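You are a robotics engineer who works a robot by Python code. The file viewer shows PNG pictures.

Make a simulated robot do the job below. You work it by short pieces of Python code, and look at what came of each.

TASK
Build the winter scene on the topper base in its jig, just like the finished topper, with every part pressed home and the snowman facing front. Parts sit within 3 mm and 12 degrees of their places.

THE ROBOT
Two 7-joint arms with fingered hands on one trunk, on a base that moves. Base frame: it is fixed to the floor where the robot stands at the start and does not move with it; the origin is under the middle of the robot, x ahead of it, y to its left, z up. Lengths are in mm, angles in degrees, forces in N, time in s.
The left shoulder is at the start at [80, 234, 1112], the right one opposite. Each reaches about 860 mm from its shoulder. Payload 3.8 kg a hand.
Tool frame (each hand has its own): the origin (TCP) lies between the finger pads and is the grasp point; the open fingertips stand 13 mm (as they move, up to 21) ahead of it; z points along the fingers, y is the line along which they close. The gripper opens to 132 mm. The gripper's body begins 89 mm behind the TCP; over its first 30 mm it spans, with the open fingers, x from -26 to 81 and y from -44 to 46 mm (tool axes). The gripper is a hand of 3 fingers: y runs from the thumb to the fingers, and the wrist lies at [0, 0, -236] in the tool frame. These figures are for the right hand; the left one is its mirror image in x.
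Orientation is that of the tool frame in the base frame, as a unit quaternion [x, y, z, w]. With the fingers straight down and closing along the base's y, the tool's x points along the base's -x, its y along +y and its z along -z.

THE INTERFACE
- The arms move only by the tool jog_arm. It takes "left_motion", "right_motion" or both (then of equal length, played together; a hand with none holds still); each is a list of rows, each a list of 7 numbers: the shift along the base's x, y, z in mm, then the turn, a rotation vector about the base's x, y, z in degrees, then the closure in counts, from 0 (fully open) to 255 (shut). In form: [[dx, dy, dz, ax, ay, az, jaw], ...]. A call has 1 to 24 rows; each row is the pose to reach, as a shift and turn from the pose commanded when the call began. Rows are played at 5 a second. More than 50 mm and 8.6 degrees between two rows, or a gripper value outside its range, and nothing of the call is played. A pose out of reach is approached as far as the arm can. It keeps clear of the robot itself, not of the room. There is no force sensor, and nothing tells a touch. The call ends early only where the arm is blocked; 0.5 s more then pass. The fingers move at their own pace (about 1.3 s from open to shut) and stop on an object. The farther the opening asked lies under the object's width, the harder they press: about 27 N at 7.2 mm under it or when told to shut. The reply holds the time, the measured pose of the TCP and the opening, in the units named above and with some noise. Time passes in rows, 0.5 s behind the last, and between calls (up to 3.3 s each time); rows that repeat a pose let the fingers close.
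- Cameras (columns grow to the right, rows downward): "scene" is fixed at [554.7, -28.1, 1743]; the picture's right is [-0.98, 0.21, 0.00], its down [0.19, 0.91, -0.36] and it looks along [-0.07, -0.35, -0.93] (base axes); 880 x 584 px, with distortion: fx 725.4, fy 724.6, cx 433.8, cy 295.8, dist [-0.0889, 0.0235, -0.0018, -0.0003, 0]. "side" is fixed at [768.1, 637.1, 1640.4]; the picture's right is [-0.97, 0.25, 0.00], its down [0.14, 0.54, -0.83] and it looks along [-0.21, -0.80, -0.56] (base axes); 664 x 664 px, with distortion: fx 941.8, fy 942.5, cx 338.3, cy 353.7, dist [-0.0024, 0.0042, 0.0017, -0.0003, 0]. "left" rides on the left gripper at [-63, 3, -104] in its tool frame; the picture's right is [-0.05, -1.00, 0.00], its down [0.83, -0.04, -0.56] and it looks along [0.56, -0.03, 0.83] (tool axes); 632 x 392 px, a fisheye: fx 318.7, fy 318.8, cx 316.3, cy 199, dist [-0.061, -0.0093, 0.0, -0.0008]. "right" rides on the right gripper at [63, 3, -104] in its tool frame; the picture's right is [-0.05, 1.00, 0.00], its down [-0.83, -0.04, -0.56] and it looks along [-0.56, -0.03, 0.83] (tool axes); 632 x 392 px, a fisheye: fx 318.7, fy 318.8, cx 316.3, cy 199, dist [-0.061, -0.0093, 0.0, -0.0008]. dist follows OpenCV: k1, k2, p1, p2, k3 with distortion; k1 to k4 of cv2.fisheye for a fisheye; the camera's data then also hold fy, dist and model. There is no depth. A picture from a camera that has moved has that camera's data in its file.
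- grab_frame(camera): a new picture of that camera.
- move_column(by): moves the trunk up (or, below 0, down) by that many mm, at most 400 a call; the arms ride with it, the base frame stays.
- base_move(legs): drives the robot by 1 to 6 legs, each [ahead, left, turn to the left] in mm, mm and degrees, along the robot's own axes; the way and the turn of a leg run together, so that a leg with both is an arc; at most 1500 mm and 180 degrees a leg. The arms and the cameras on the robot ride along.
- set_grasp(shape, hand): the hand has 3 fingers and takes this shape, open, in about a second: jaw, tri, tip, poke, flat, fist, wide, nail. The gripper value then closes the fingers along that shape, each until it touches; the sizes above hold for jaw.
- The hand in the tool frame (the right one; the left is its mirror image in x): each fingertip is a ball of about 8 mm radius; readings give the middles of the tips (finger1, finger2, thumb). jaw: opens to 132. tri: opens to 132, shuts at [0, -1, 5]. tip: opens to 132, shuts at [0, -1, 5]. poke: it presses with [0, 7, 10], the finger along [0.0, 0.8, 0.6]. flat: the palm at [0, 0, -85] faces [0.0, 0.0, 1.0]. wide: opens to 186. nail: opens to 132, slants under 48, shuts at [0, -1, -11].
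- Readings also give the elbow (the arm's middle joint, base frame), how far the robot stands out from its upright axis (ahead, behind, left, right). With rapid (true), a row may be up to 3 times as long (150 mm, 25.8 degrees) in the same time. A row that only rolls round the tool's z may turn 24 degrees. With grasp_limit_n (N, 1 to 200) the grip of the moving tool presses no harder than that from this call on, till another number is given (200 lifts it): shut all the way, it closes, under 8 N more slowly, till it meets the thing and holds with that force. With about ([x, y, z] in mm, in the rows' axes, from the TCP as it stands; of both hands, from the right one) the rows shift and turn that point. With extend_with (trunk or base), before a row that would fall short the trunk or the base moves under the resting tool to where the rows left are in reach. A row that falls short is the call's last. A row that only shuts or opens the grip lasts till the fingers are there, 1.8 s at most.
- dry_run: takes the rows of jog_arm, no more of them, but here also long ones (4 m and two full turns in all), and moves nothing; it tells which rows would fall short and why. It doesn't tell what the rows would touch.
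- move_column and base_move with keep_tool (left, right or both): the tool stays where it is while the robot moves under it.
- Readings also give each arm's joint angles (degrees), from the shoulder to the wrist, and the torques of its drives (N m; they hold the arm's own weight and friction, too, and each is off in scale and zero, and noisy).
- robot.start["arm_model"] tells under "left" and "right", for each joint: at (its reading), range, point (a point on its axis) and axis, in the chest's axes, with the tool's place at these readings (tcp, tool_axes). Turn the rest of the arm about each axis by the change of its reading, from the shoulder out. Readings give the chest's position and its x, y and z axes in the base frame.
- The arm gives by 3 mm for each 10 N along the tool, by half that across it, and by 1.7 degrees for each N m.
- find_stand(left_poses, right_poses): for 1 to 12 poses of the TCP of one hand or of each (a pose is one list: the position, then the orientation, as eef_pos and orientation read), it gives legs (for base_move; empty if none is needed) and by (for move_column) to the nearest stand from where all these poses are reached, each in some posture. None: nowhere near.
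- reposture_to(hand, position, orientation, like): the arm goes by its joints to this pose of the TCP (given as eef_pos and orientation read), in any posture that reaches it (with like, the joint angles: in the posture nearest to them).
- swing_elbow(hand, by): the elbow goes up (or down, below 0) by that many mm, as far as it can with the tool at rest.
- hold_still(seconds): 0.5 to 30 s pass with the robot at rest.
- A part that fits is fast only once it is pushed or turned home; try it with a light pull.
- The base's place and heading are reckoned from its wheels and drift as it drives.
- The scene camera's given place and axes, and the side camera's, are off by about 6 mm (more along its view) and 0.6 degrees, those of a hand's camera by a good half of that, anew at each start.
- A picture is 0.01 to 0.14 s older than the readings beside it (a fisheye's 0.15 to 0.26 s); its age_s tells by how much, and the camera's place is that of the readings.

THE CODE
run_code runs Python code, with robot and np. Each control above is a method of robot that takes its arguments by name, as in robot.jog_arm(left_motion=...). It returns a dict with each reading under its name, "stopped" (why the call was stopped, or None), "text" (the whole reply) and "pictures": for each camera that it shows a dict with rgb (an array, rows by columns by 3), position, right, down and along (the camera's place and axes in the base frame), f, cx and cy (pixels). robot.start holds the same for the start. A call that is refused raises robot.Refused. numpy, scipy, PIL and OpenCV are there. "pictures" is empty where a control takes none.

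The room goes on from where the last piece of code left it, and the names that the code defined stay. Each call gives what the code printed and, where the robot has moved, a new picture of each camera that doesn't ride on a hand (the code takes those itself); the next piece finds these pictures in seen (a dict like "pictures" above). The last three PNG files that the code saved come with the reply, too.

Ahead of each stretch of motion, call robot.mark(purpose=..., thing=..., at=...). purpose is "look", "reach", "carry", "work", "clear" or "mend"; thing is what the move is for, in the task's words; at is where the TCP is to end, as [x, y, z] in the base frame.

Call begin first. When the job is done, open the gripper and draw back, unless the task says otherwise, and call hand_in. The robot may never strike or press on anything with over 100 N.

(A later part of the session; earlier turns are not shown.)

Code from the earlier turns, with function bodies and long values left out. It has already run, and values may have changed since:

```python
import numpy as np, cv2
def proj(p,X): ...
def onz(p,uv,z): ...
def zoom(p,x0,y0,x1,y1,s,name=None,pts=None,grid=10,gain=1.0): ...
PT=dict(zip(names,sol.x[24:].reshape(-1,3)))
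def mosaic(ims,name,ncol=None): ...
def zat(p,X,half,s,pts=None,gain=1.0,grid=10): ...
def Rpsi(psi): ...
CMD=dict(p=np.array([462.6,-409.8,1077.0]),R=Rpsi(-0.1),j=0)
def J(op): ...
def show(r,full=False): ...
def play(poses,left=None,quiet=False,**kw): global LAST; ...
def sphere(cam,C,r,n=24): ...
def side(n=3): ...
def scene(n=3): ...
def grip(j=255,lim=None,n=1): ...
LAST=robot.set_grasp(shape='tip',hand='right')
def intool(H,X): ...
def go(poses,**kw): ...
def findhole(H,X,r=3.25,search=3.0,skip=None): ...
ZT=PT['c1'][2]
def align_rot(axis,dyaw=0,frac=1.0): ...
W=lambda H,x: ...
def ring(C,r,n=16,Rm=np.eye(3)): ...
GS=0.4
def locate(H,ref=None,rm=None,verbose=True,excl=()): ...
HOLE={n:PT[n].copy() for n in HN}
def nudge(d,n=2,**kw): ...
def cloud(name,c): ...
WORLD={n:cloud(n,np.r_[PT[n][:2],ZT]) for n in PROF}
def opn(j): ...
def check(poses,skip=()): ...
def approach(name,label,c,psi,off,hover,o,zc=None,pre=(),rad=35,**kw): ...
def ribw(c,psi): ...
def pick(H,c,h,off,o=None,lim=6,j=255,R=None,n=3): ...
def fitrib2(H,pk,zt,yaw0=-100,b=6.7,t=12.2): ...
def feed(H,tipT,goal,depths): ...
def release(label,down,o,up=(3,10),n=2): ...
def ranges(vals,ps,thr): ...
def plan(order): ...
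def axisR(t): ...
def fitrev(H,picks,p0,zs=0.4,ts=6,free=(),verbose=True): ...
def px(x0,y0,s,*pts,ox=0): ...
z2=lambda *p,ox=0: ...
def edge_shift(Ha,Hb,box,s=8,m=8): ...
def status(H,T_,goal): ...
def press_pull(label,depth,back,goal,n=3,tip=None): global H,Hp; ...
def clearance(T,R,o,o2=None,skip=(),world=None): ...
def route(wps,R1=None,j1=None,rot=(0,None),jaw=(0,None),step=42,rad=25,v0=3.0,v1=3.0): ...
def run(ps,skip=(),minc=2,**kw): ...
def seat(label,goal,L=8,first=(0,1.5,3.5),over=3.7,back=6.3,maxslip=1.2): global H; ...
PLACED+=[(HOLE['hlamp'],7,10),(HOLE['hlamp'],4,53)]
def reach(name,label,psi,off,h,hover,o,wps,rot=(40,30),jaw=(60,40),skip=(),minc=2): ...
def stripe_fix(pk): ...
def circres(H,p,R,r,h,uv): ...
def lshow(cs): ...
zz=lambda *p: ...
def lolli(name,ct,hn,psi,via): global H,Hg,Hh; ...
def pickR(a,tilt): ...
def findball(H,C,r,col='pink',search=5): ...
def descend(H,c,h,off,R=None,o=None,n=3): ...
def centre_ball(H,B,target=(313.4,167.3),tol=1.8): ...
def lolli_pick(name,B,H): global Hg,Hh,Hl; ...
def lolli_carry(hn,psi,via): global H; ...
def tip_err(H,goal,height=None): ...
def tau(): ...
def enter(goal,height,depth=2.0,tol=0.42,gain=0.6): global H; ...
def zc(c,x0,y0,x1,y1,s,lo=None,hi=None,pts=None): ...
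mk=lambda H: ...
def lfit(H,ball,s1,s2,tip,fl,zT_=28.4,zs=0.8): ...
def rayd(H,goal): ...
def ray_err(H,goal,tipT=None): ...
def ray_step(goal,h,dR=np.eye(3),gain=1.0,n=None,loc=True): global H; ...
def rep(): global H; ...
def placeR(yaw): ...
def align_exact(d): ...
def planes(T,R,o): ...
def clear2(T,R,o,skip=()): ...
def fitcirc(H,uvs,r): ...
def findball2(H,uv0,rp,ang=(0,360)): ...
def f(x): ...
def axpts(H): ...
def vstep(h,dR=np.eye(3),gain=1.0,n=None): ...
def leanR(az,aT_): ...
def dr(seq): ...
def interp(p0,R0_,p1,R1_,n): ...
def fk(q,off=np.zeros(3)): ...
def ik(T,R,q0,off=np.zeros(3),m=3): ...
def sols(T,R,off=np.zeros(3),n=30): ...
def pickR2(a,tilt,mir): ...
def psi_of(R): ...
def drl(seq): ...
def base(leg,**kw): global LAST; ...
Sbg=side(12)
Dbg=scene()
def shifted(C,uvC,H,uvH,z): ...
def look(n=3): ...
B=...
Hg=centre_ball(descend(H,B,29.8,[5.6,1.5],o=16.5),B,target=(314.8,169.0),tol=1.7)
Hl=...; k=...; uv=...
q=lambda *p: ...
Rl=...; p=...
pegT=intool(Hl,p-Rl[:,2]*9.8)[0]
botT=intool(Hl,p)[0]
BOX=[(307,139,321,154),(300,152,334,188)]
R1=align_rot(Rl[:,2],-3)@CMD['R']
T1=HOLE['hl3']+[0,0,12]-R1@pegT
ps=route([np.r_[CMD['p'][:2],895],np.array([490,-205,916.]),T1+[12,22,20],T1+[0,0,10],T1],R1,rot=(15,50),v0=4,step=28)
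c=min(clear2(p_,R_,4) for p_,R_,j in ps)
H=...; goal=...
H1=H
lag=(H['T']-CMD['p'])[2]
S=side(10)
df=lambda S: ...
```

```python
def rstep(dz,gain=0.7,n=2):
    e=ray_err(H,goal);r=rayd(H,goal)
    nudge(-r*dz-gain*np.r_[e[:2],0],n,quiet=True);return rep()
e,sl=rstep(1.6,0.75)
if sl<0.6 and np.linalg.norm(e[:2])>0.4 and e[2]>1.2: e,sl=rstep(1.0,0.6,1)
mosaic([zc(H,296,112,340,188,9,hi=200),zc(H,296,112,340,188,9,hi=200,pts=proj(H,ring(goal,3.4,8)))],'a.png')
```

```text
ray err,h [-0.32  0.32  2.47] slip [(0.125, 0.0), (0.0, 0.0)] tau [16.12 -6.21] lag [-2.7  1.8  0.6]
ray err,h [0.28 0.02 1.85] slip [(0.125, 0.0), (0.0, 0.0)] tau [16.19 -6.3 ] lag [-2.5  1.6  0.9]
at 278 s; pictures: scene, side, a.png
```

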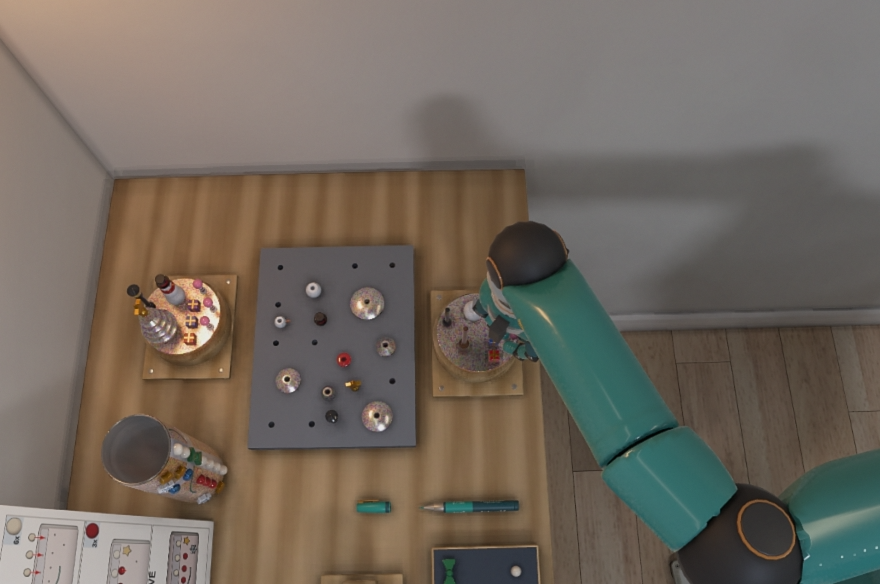

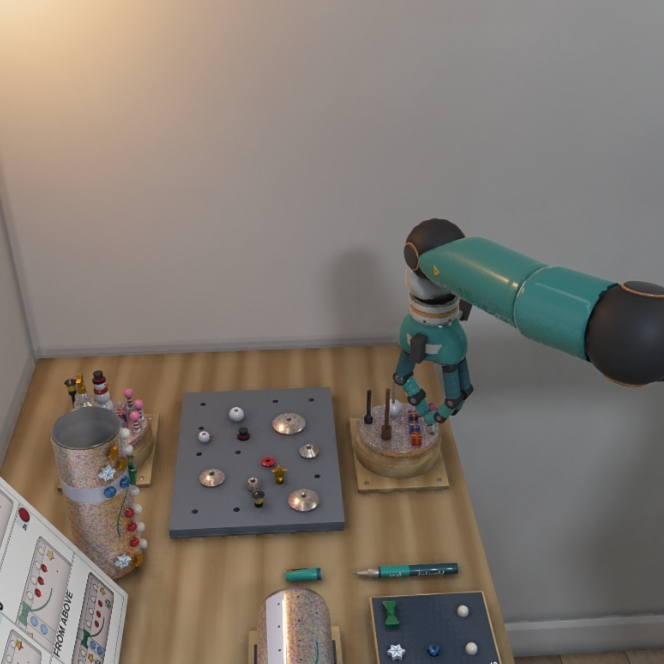

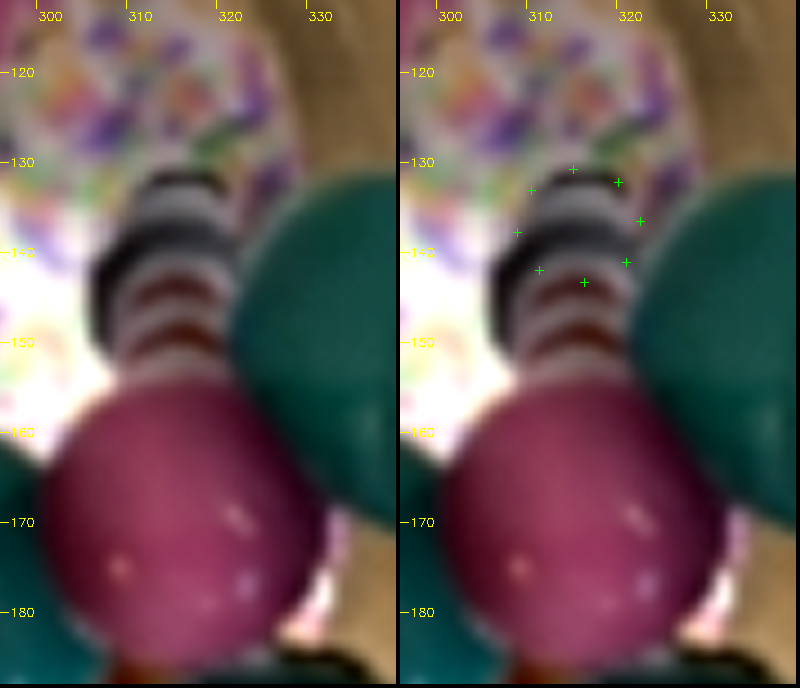

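```python
Hs=[]
for i in range(3):
    e,sl=rstep(1.6,0.6,1);Hs.append(H)
    if sl>0.6 or np.linalg.norm(e[:2])>0.55: break
S=side(10)
mosaic([zc(c,300,122,332,160,10,hi=200) for c in Hs]+[zc(S,420,418,442,440,18)],'a.png')
```

```text
ray err,h [ 0.78  0.48 -0.33] slip [(0.375, -0.375), (-0.875, 0.125)] tau [15.93 -6.07] lag [-1.6  2.3  0.4]
at 279 s; pictures: scene, side, a.png
```

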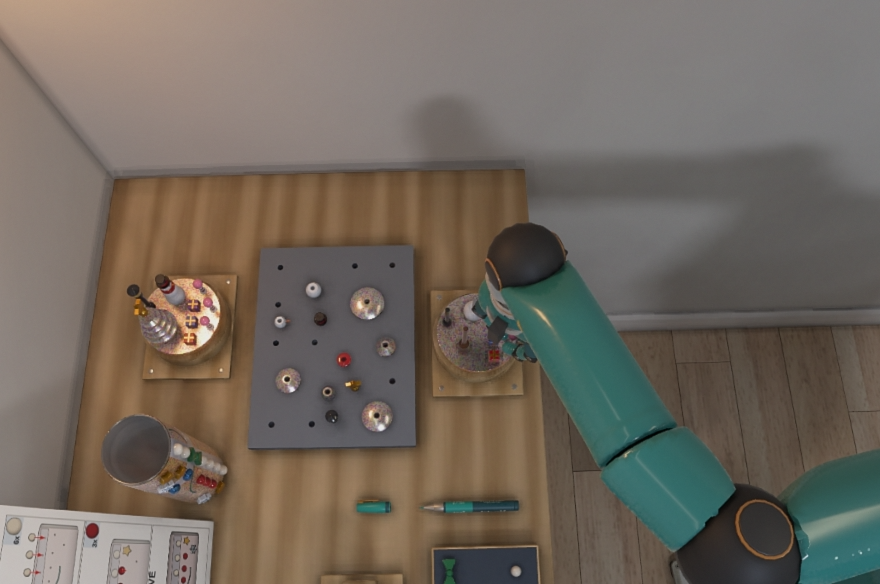

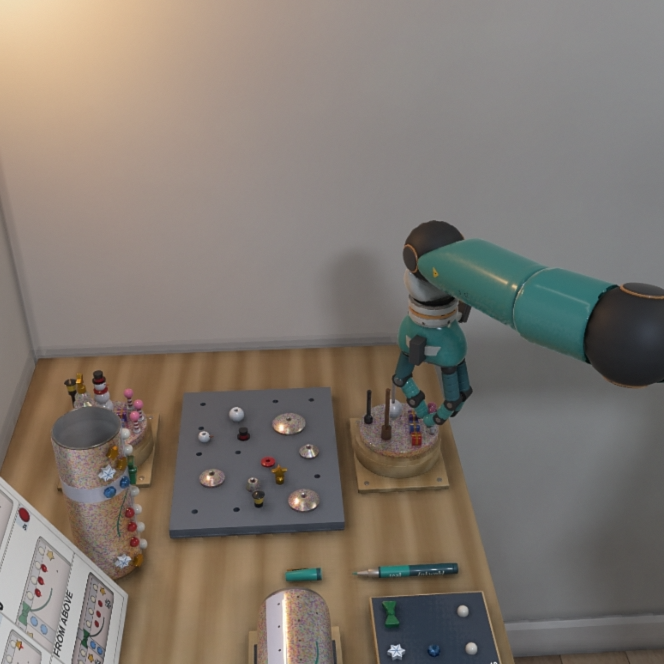

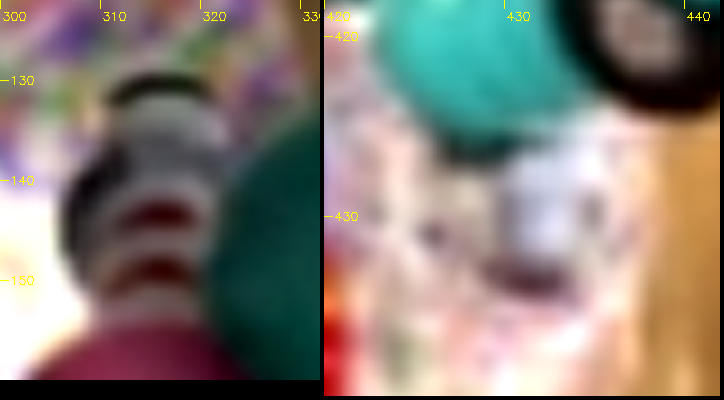

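```python
Hhov=H;pegT=intool(H,onz(H,proj(H,W(H,pegT))+[0.6,-0.5],W(H,pegT)[2]))[0];print(ray_err(H,goal))
nudge([0.05,-0.1,-1.6],1,quiet=True);e,sl=rep();S=side(10);Hs=[H];Ss=[S]
if sl<0.6 and np.linalg.norm(e[:2])<0.55:
    nudge([0.2-0.5*e[0],0.15-0.5*e[1],-1.6],1,quiet=True);e,sl=rep();Hs.append(H);Ss.append(side(10))
mosaic([zc(c,300,122,332,160,10,hi=200) for c in Hs]+[zc(S,420,418,442,440,18) for S in Ss],'a.png')
```

```text
[ 0.39204968  0.54092402 -0.32987822]
ray err,h [-0.2  -0.15 -2.23] slip [(0.0, 0.0), (0.0, 0.0)] tau [15.83 -5.83] lag [-1.7  2.2  0.1]
ray err,h [-0.69 -0.63 -3.91] slip [(0.125, 0.25), (0.0, 0.0)] tau [16.27 -6.16] lag [-2.   1.9 -0. ]
at 280 s; pictures: scene, side, a.png
```

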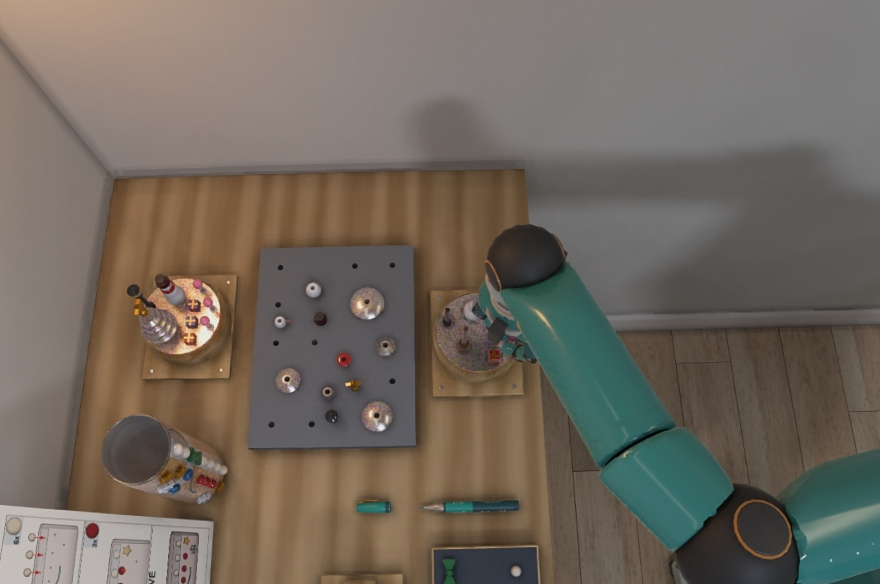

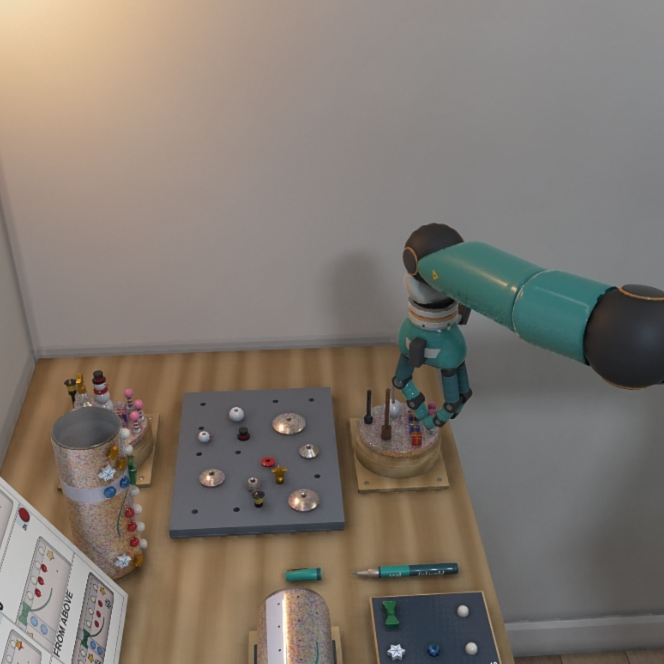

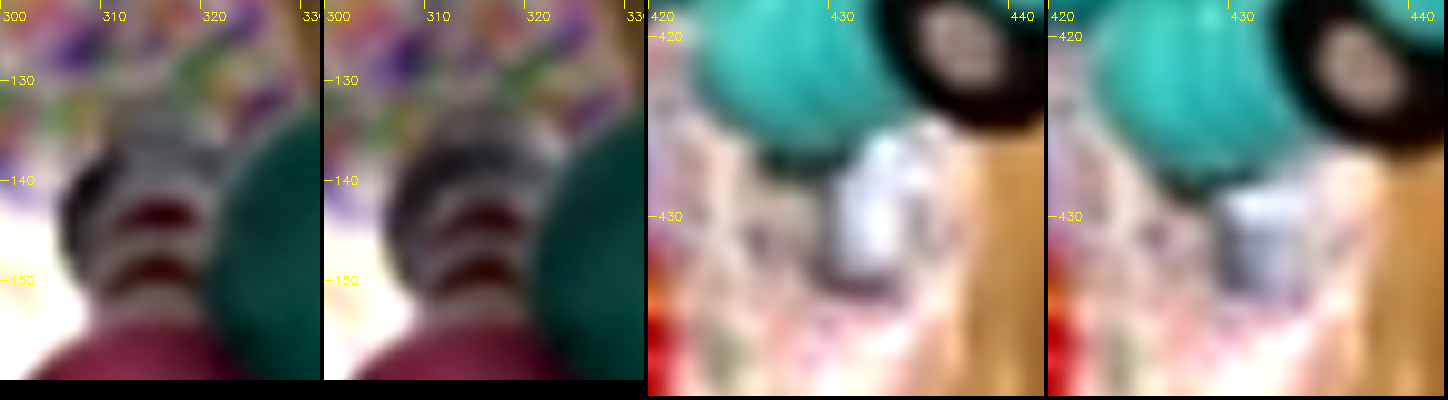

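```python
nudge([0.35,0.35,-1.5],2,quiet=True);e,sl=rep();S=side(10);Hs=[H];Ss=[S]
s2=edge_shift(Hhov,H,BOX[1])
if sl<0.9 and abs(s2[1])<0.5:
    nudge([0.1,0.1,-2.0],2,quiet=True);e,sl=rep();Hs.append(H);Ss.append(side(10))
mosaic([zc(c,300,122,332,160,10,hi=200) for c in Hs]+[zc(S,420,418,442,440,18) for S in Ss],'a.png')
```

```text
ray err,h [-0.89 -0.87 -5.02] slip [(0.125, 0.375), (0.0, 0.0)] tau [15.96 -6.5 ] lag [-2.3  1.6  0.4]
ray err,h [-0.62 -1.72 -7.26] slip [(0.875, 0.125), (0.0, 0.0)] tau [16.21 -6.13] lag [-1.4  1.3  0.1]
at 281 s; pictures: scene, side, a.png
```

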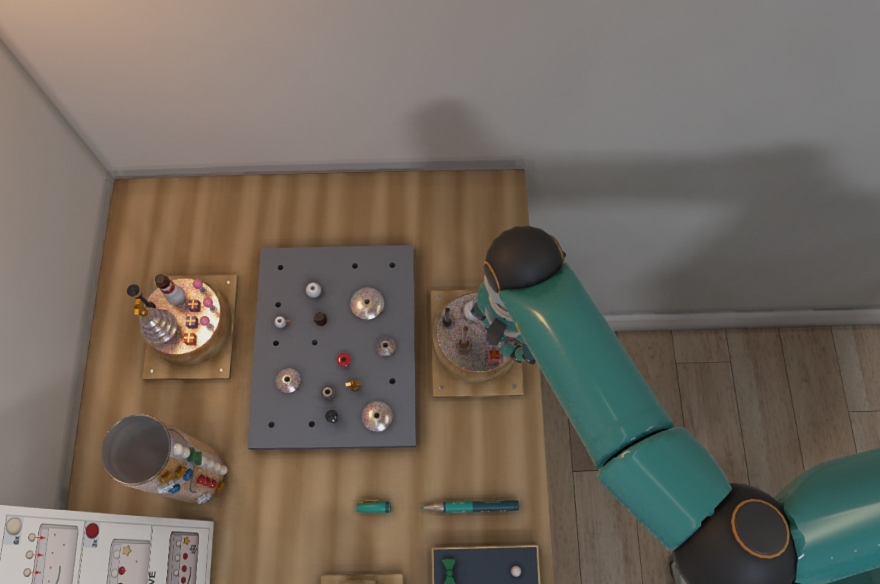

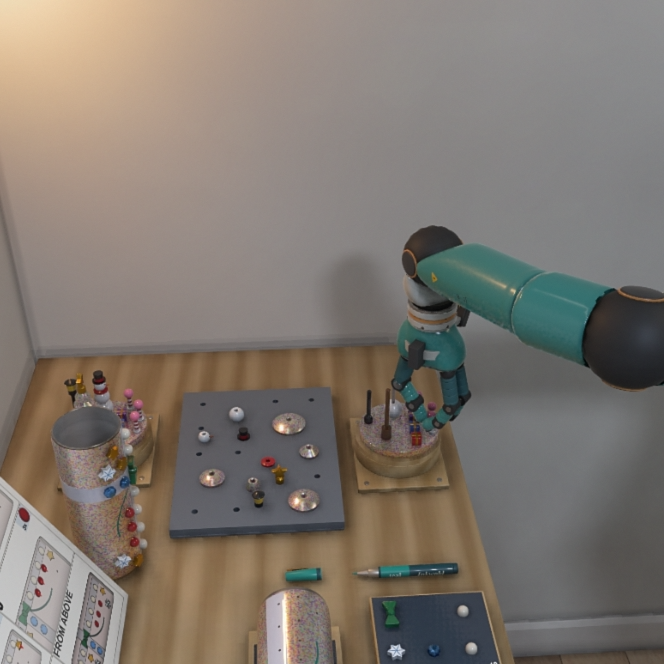

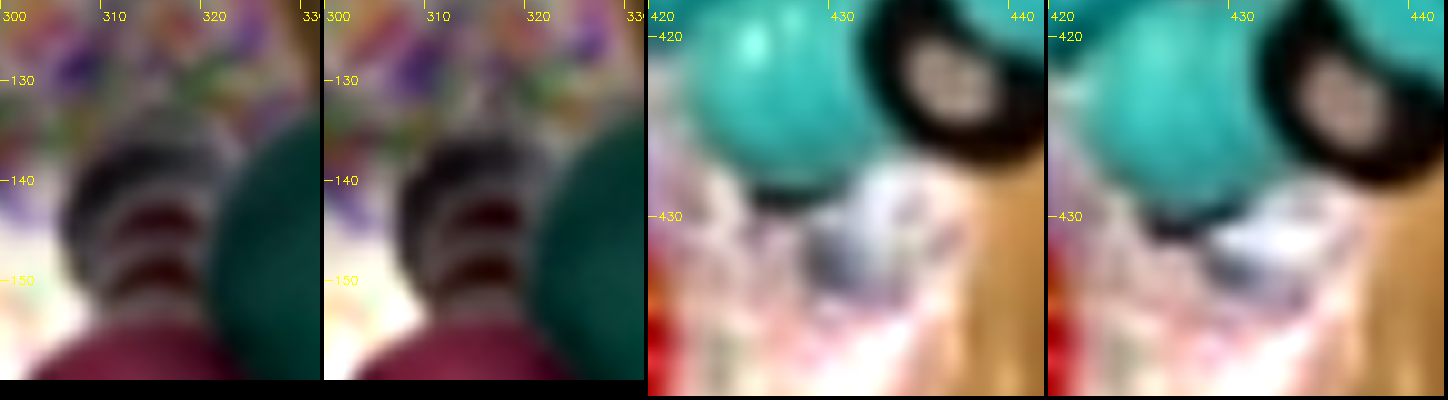

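```python
print([clear2(H['T']+[-0.7,0.3,-s],H['R'],4) for s in(0,3,5,7)])
nudge([-0.6,0.3,-2.6],2,quiet=True);e,sl=rep();print((W(H,botT)-goal).round(2));Ha=H
robot.mark(purpose="work",thing="lollipop",at=(CMD['p']-[0,0,2]).round(1).tolist())
nudge([-0.1,0.1,-4.3],4,quiet=True,grasp_limit_n=8);e,sl=rep();Hp=H;print((W(H,botT)-goal).round(2))
mosaic([zc(c,296,118,338,196,10,hi=200,pts=mk(c)) for c in(Ha,Hp)],'a.png')
```

```text
[(6.4, 'blue'), (3.5, 'blue'), (1.6, 'blue'), (-0.3, 'blue')]
ray err,h [ -1.86  -2.53 -10.52] slip [(0.875, 0.25), (0.0, 0.125)] tau [16.52 -5.95] lag [-1.   1.2 -0.5]
[ 1.69  0.35 -0.72]
ray err,h [ -2.01  -3.69 -11.42] slip [(3.0, 1.0), (3.125, 0.875)] tau [13.35 -3.38] lag [-0.9  0.3  2.9]
[ 1.83 -0.47 -1.62]
at 283 s; pictures: scene, side, a.png
```

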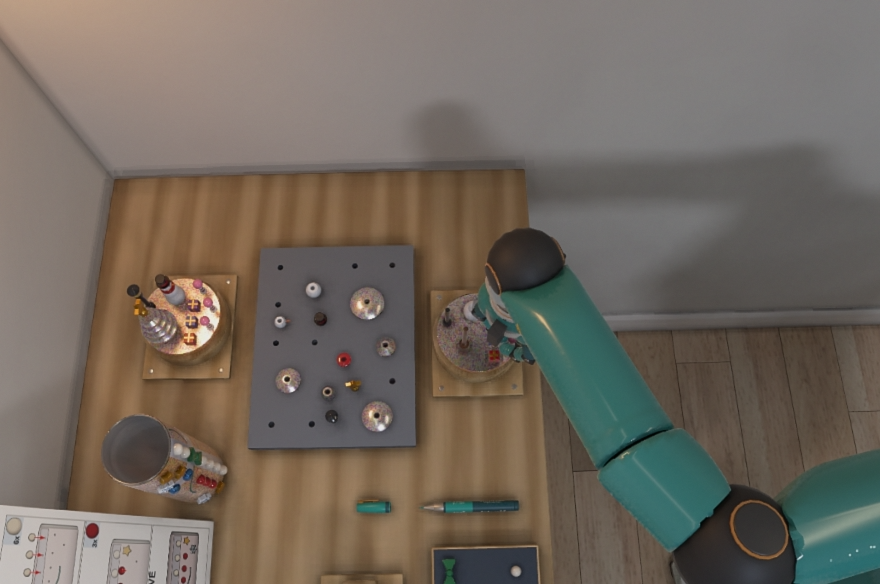

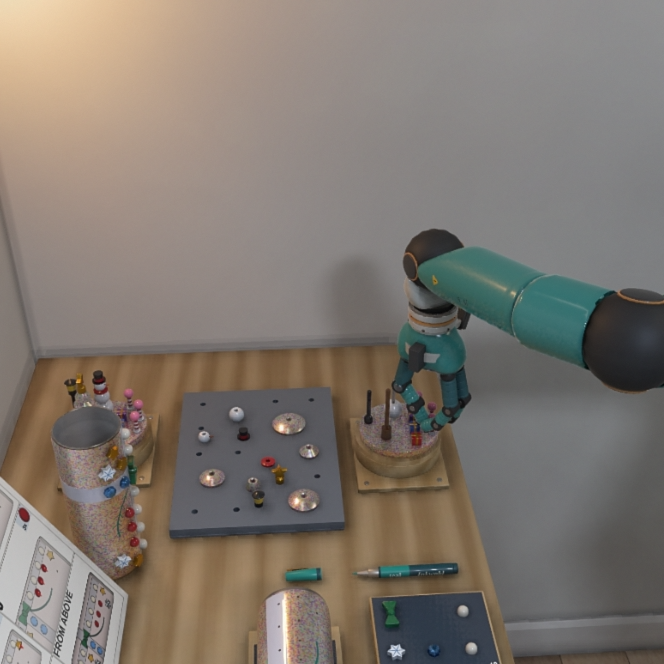

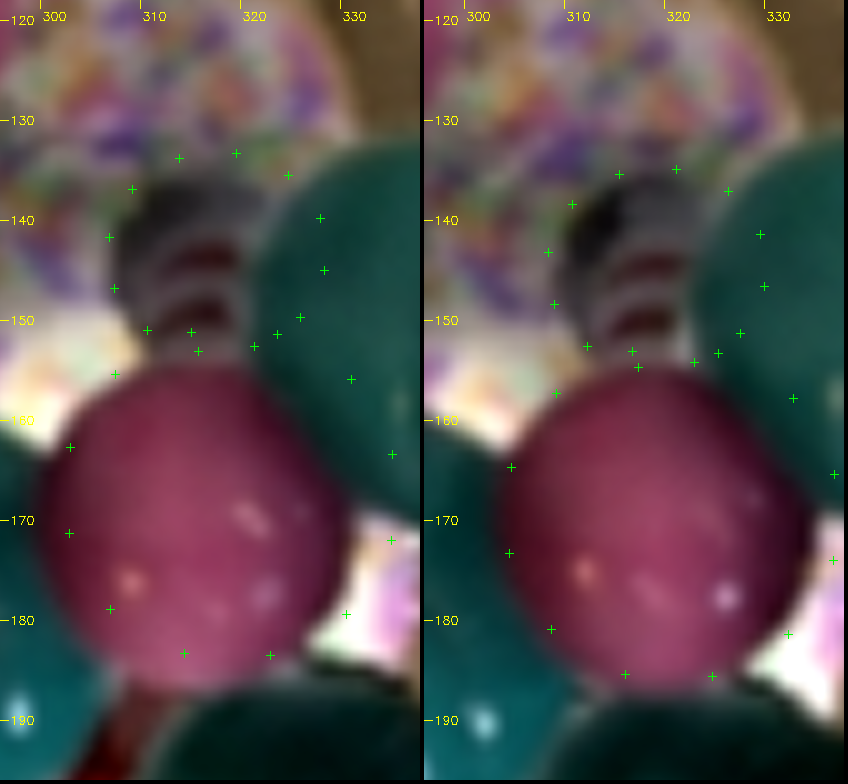

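```python
nudge([0,0,7.0],3,quiet=True);e,sl=rep();print((W(H,botT)-goal).round(2),(H['Tr']-CMD['p']).round(1),(H['T']-Hp['T']).round(1))
print([edge_shift(Hp,H,b) for b in [(304,154,334,188),(310,136,323,154),(298,118,330,134),(280,125,306,158)]])
S=side(8)
mosaic([zc(c,296,118,338,196,10,hi=200,pts=mk(c)) for c in(Hp,H)],'a.png');mosaic([zoom(c,350,370,450,480,5) for c in(Sbg,S)],'b.png')
```

```text
ray err,h [ -2.54  -2.24 -10.45] slip [(1.0, 0.25), (2.125, 0.0)] tau [16.7  -6.83] lag [-1.8  1.3 -3.1]
[ 1.04  0.6  -0.64] [ 0.1 -1.  -1.1] [-0.9  1.   1. ]
[(-1.25, -0.125, 0.88), (-2.125, -0.75, 0.44), (-3.0, -0.125, 0.54), (-3.0, -0.75, 0.62)]
at 284 s; pictures: scene, side, a.png, b.png
```

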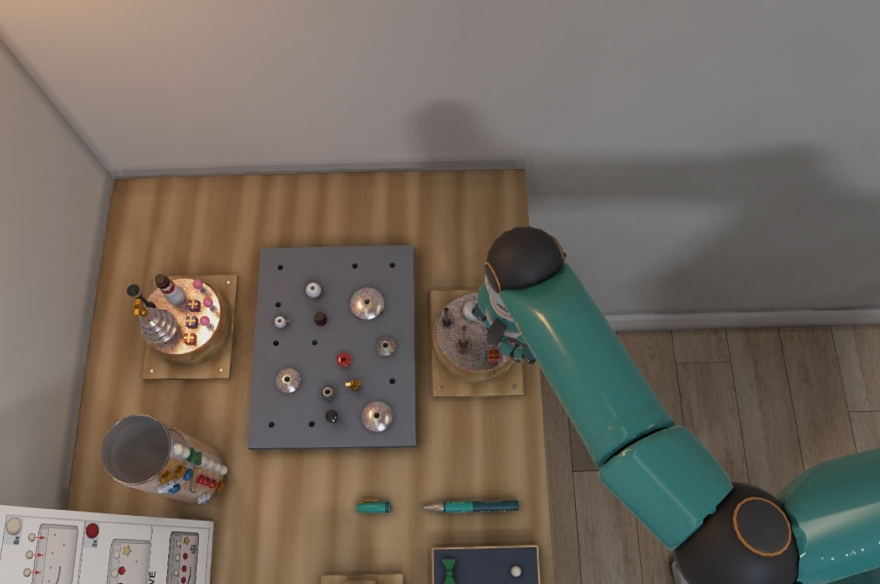

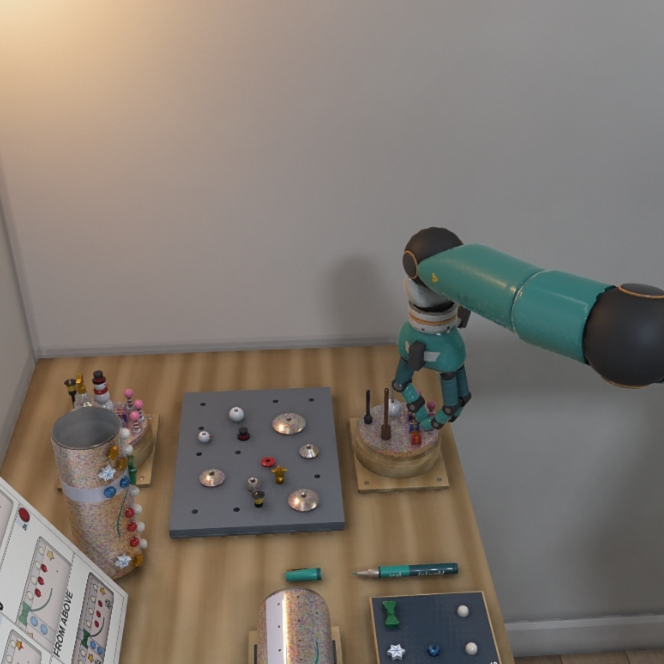

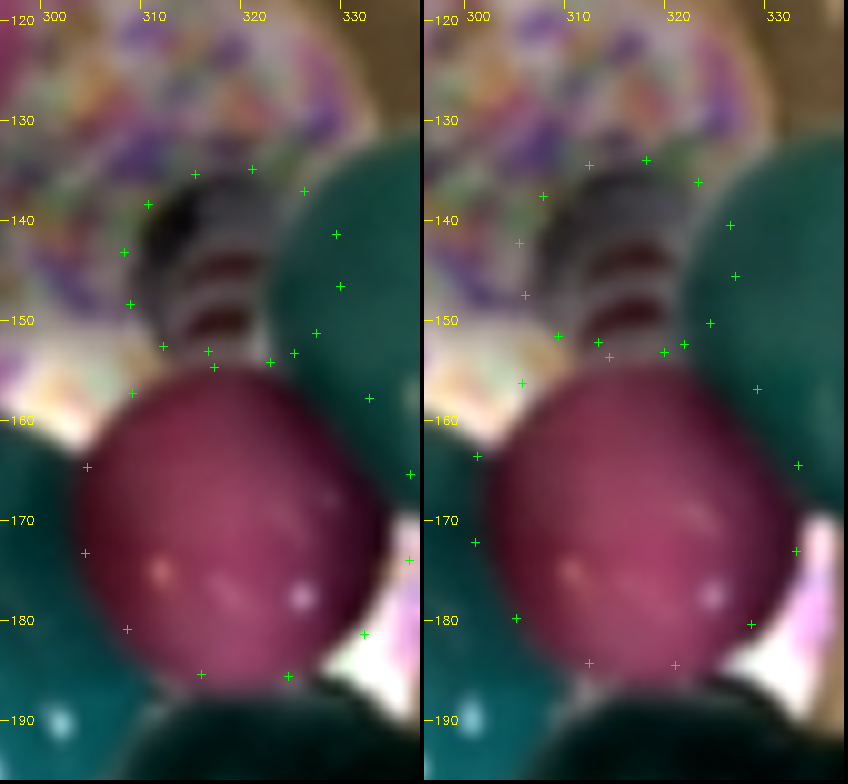

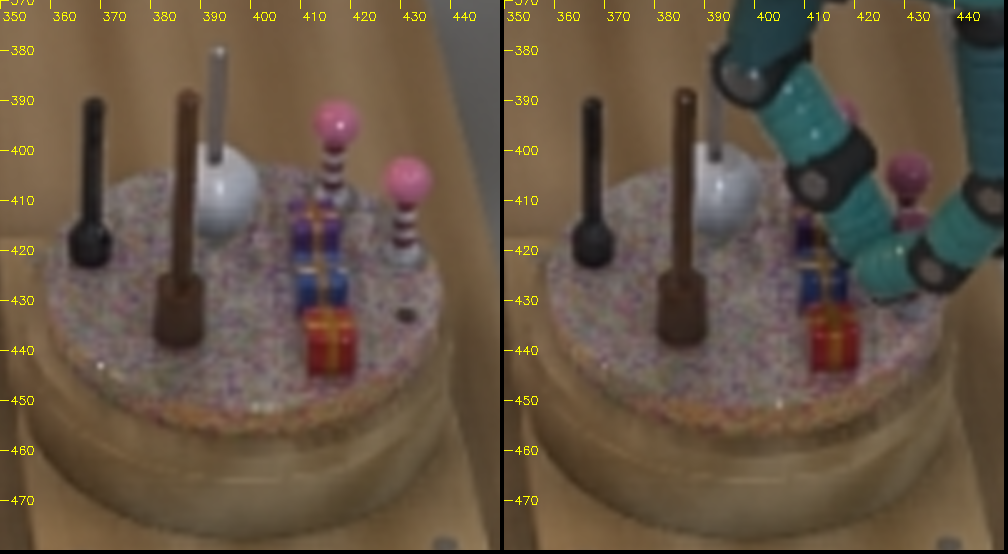

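```python
import inspect
r=release('lollipop',3.6,15,up=(3,9,20,40))
WORLD['lB']=cloud('lA',HOLE['hl3']);PLACED.append((HOLE['hl3'].copy(),7,33))
show(r)
H=look();H=locate(H)
C=side();S=scene()
mosaic([zoom(H,120,60,520,392,2),zat(C,HOLE['hl3']+[20,-10,20],70,5)],'a.png')
```

```text
t 286.1 stop None pos [407.5, -261.4, 915.9] err [-1.9  8.  -0.3] rot [-0.28  0.09  0.1 ] open 14.8
   tips [[11.4, 16.8, 4.5], [-11.9, 15.2, 5.2], [-0.6, -16.7, 4.1]] elbow [318.7, 19.5, 1190.8] q [128.9, 19.9, 114.9, 87.3, 73.5, 82.2, -28.4] tau [16.85, 1.78, -6.3, 0.19, -0.04, 0.01, -0.06]
locate [-0.21  0.78 -1.36 -0.08  0.04  0.75] px 14258 ncc 0.81
at 286 s; pictures: scene, side, a.png
```

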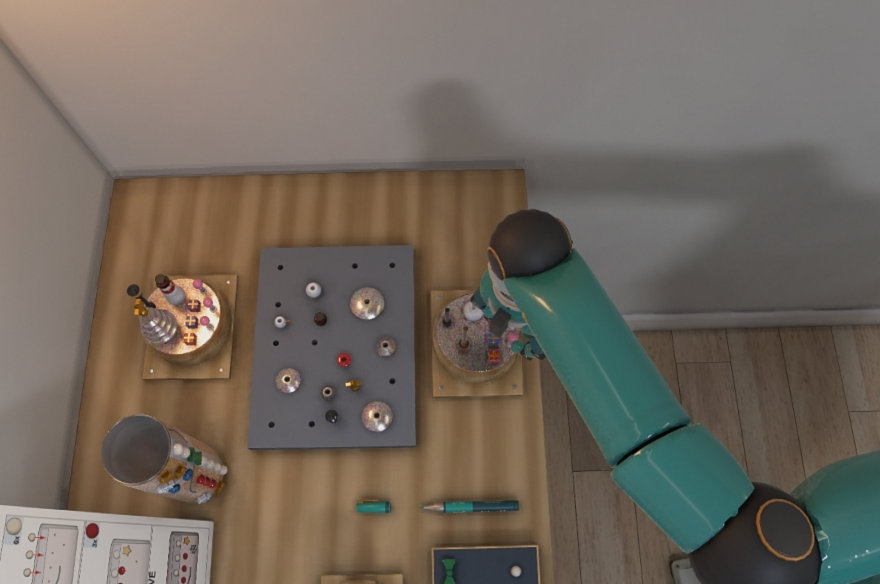

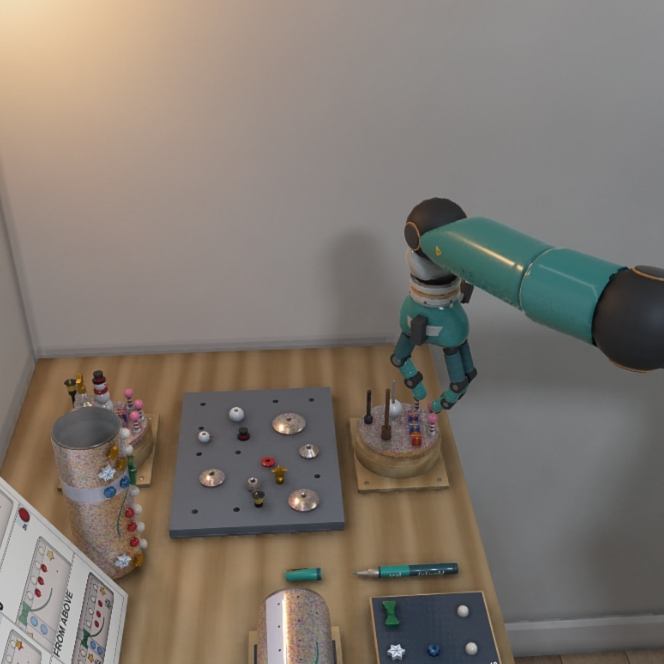

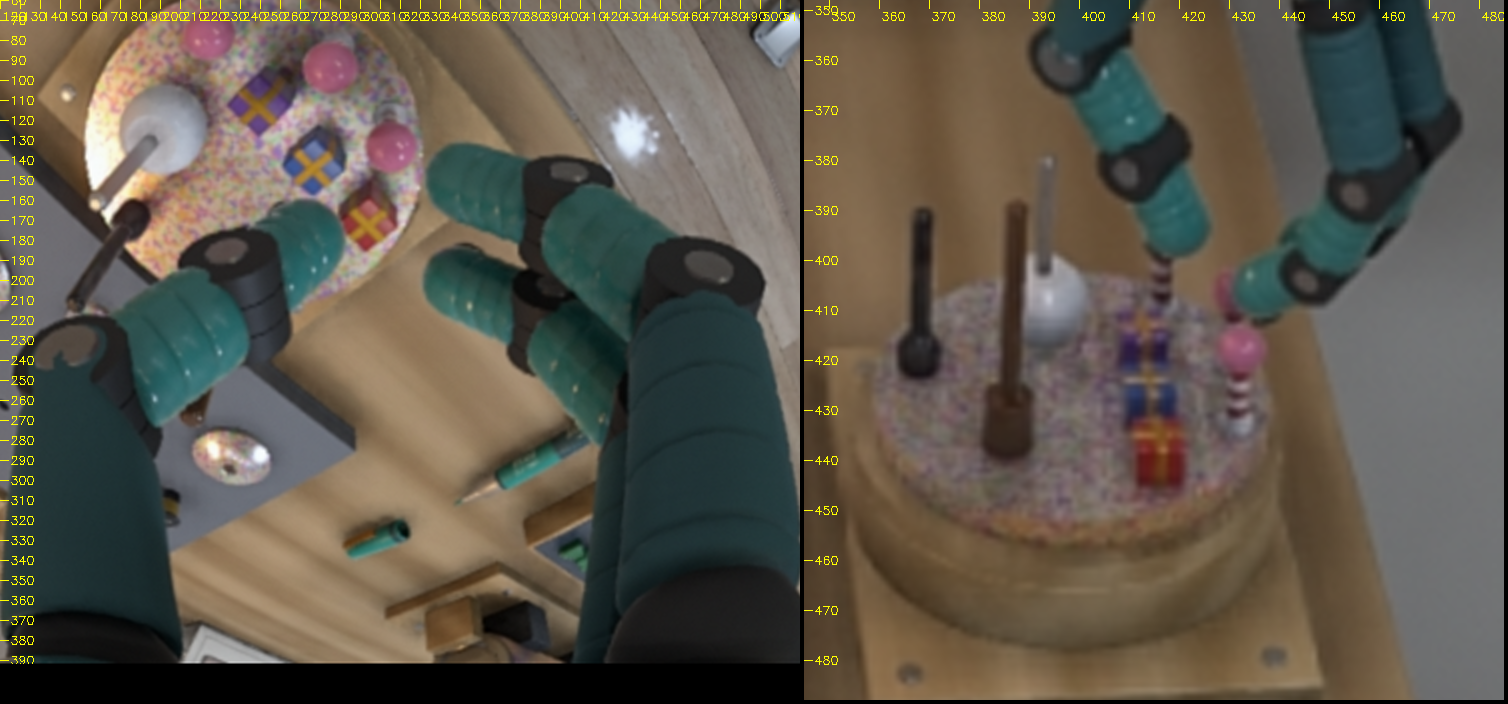

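```python
for h in('hl1','hl2','hl3'):
    X=HOLE[h]+[0,0,26.6]
    uv,s=findball(H,X,6.6,search=2);print(h,(uv-proj(H,X)[0]).round(1),round(s,2))
X=HOLE['hl3']+[0,0,26.6];uv,s=findball(C,X,6.6,search=1);print((uv-proj(C,X)[0]).round(1),s)
plan(['lhead','mid','scarf','head','hat','T1','T2','T3','T4','T5','star'])
mosaic([zat(C,HOLE['hl3']+[0,0,14],25,14,pts=np.vstack([sphere(C,X,6.6,12),ring(HOLE['hl3'],5,12)])),zat(Dbg,np.array([830,-400,880.]),45,8)],'a.png')
```

```text
hl1 [ 0.2 -0.4] 0.92
hl2 [ 0.1 -0.3] 0.94
hl3 [0.5 0.8] 0.93
[0.4 2.2] 0.9758149541578369
lhead 
  pick -75:4 -45:3 15:3 30:8 45:13 60:11 75:12 90:10 
  place -135:9 -120:9 -105:5 -90:4 -75:8 -60:12 -45:18 -30:13 -15:5 75:2 90:4 105:7 120:4 165:4
mid 
  pick -135:12 -120:18 -105:21 -90:17 -75:14 -60:10 -45:6 0:4 45:3 60:8 75:12 90:16 105:20 120:19 135:15 150:10 165:4 
  place -135:5 15:8 30:7 45:3 180:8
scarf 
  pick -120:9 -105:16 -90:13 -75:9 -60:5 75:5 90:11 105:13 120:11 135:10 150:6 
  place -135:2 15:8 30:15 45:12 60:5 135:3 180:10
head 
  pick -135:18 -120:13 -105:12 -90:14 -75:19 -60:26 -45:32 -30:30 -15:27 0:28 15:25 30:24 45:16 60:10 75:7 90:10 105:5 120:5 135:11 150:16 165:20 180:21 
  place -135:8 15:2 30:10 45:7 120:3 165:7 180:16
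hat 
  pick -135:20 -120:17 -105:15 -90:15 -75:17 -60:21 -45:26 -30:31 -15:36 0:33 15:30 30:26 45:22 60:17 75:14 90:14 105:14 120:12 135:11 150:12 165:14 180:18 
  place -135:8 -120:5 -105:2 -90:2 -75:4 -60:2 15:3 30:8 45:7 60:3 105:3 120:8 135:7 150:7 165:12 180:19
T1 
  pick -135:20 -120:29 -105:38 -90:46 -75:39 -60:31 -45:24 -30:16 -15:10 0:8 15:10 30:8 45:12 60:19 75:27 90:35 105:43 120:43 135:34 150:25 165:17 180:11 
  place -120:2 -105:6 -90:5 -75:5 -60:6 60:5 75:4 90:4 105:4
T2 
  pick -105:7 -90:17 -75:24 -60:31 -45:30 -30:22 -15:12 60:8 75:18 90:27 105:34 120:27 135:20 150:11 
  place -105:8 -90:15 -75:16 -60:6 60:7 75:15 90:13 105:6
T3 
  pick -135:12 -120:9 -105:11 -90:16 -75:22 -60:30 -45:36 -30:32 -15:26 0:20 15:14 30:7 45:4 60:7 75:4 90:6 105:13 120:19 135:25 150:31 165:37 180:31 
  place -105:6 -90:12 -75:18 -60:9 60:7 75:15 90:14 105:7
T4 
  pick -135:25 -120:16 -105:14 -90:15 -75:9 -60:8 -45:11 -30:8 -15:11 0:8 15:10 30:18 45:21 60:19 75:20 90:19 105:19 120:13 135:12 150:15 165:22 180:30 
  place -105:4 -90:9 -75:14 -60:13 -45:7 -30:3 -15:5 45:2 60:8 75:15 90:14 105:10 120:2 150:2
T5 
  pick -135:6 -45:4 -30:10 -15:16 0:12 15:8 165:6 180:10 
  place -135:8 -120:7 -105:9 -90:12 -75:15 -60:18 -45:13 -30:11 -15:12 0:8 15:6 30:6 45:8 60:12 75:17 90:18 105:14 120:11 135:11 150:8 165:7 180:8
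star 
  pick -135:81 -120:71 -105:65 -90:63 -75:66 -60:73 -45:83 -30:88 -15:99 0:99 15:99 30:99 45:99 60:75 75:69 90:67 105:66 120:64 135:68 150:75 165:86 180:98 
  place -135:17 -120:15 -105:15 -90:17 -75:18 -60:19 -45:19 -30:20 -15:18 0:17 15:17 30:19 45:21 60:25 75:29 90:27 105:24 120:22 135:21 150:21 165:19 180:18
at 286 s; pictures: a.png
```

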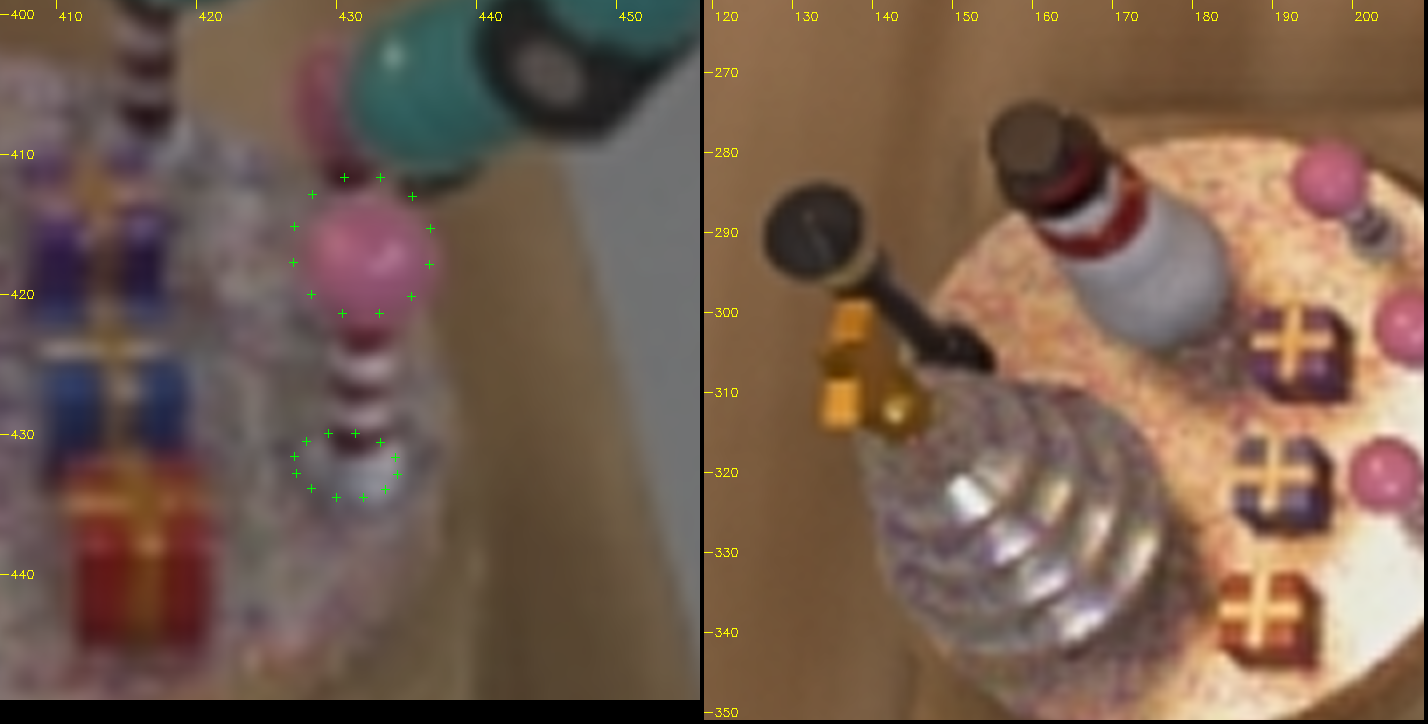

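```python
robot.mark(purpose="reach",thing="lamp head",at=[644.5,-227,836])
R=Rpsi(50)
ps=route([CMD['p']+[0,0,55],[520,-240,975]],R,J(28),rot=(30,0),jaw=(40,0),v0=8)
run(ps,quiet=True)
T0=np.array(LAST['right_eef_pos'])
r=base([143,-205,0],keep_tool='right');print(T0)
```

```text
clear (25.2, 'trunk') rows 9
[-7.660e+01  2.294e+02  2.000e-01] [69.8 28.7  0.6] None
t 293.8 stop None pos [521.6, -229.5, 975.2] err [ 1.6 10.5  0.2] rot [-0.21 -0.1  -0.1 ] open 26.3
   tips [[12.0, 22.4, 5.0], [-12.2, 22.4, 4.2], [0.2, -22.5, 4.4]] elbow [364.4, 24.4, 1211.4] q [147.8, -18.0, 117.1, 114.9, 73.2, 88.2, -23.3] tau [13.64, 4.54, -6.22, -0.48, -0.01, -0.04, -0.08]
[ 518.4 -233.8  975.9]
at 294 s; pictures: scene, side
```

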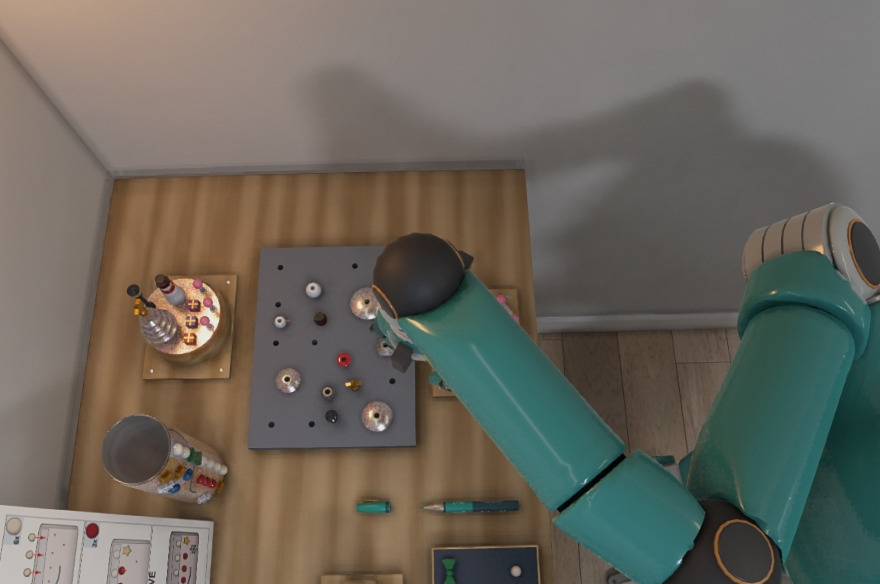

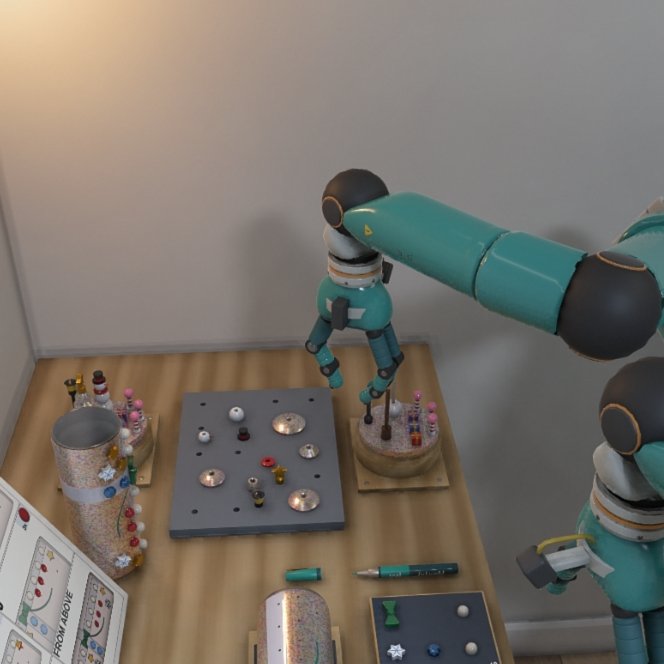

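```python
H=look();print(H['T'],GS)
pts=[HOLE[h]+[0,0,26.6] for h in('hl1','hl2','hl3')]+[HOLE['htree']+[0,0,78.5],HOLE['hsnow']+[0,0,60.3],HOLE['hlamp']+[0,0,51.9]]+[np.r_[PT[k][:2],ZT] for k in('purple','red','lB','c2','c3')]+[[575.4,-374.5,ZT+12],[562,-309,ZT+12],[590,-219.3,ZT+12]]
zoom(H,0,0,632,392,2.4,'a.png',pts=proj(H,np.array(pts)),grid=20)
for h in('hl1','hl2','hl3'):
    X=HOLE[h]+[0,0,26.6]
    uv,s=findball(H,X,6.6,search=6);print(h,(onz(H,uv,X[2])[0]-X).round(1),round(s,2))
```

```text
[ 522.5591944  -236.96383736  974.92106638] 0.4
hl1 [ -2.4 -16.4   0. ] 1.0
hl2 [ -0.8 -15.    0. ] 1.0
hl3 [  0.4 -14.3   0. ] 1.0
at 294 s; pictures: a.png
```

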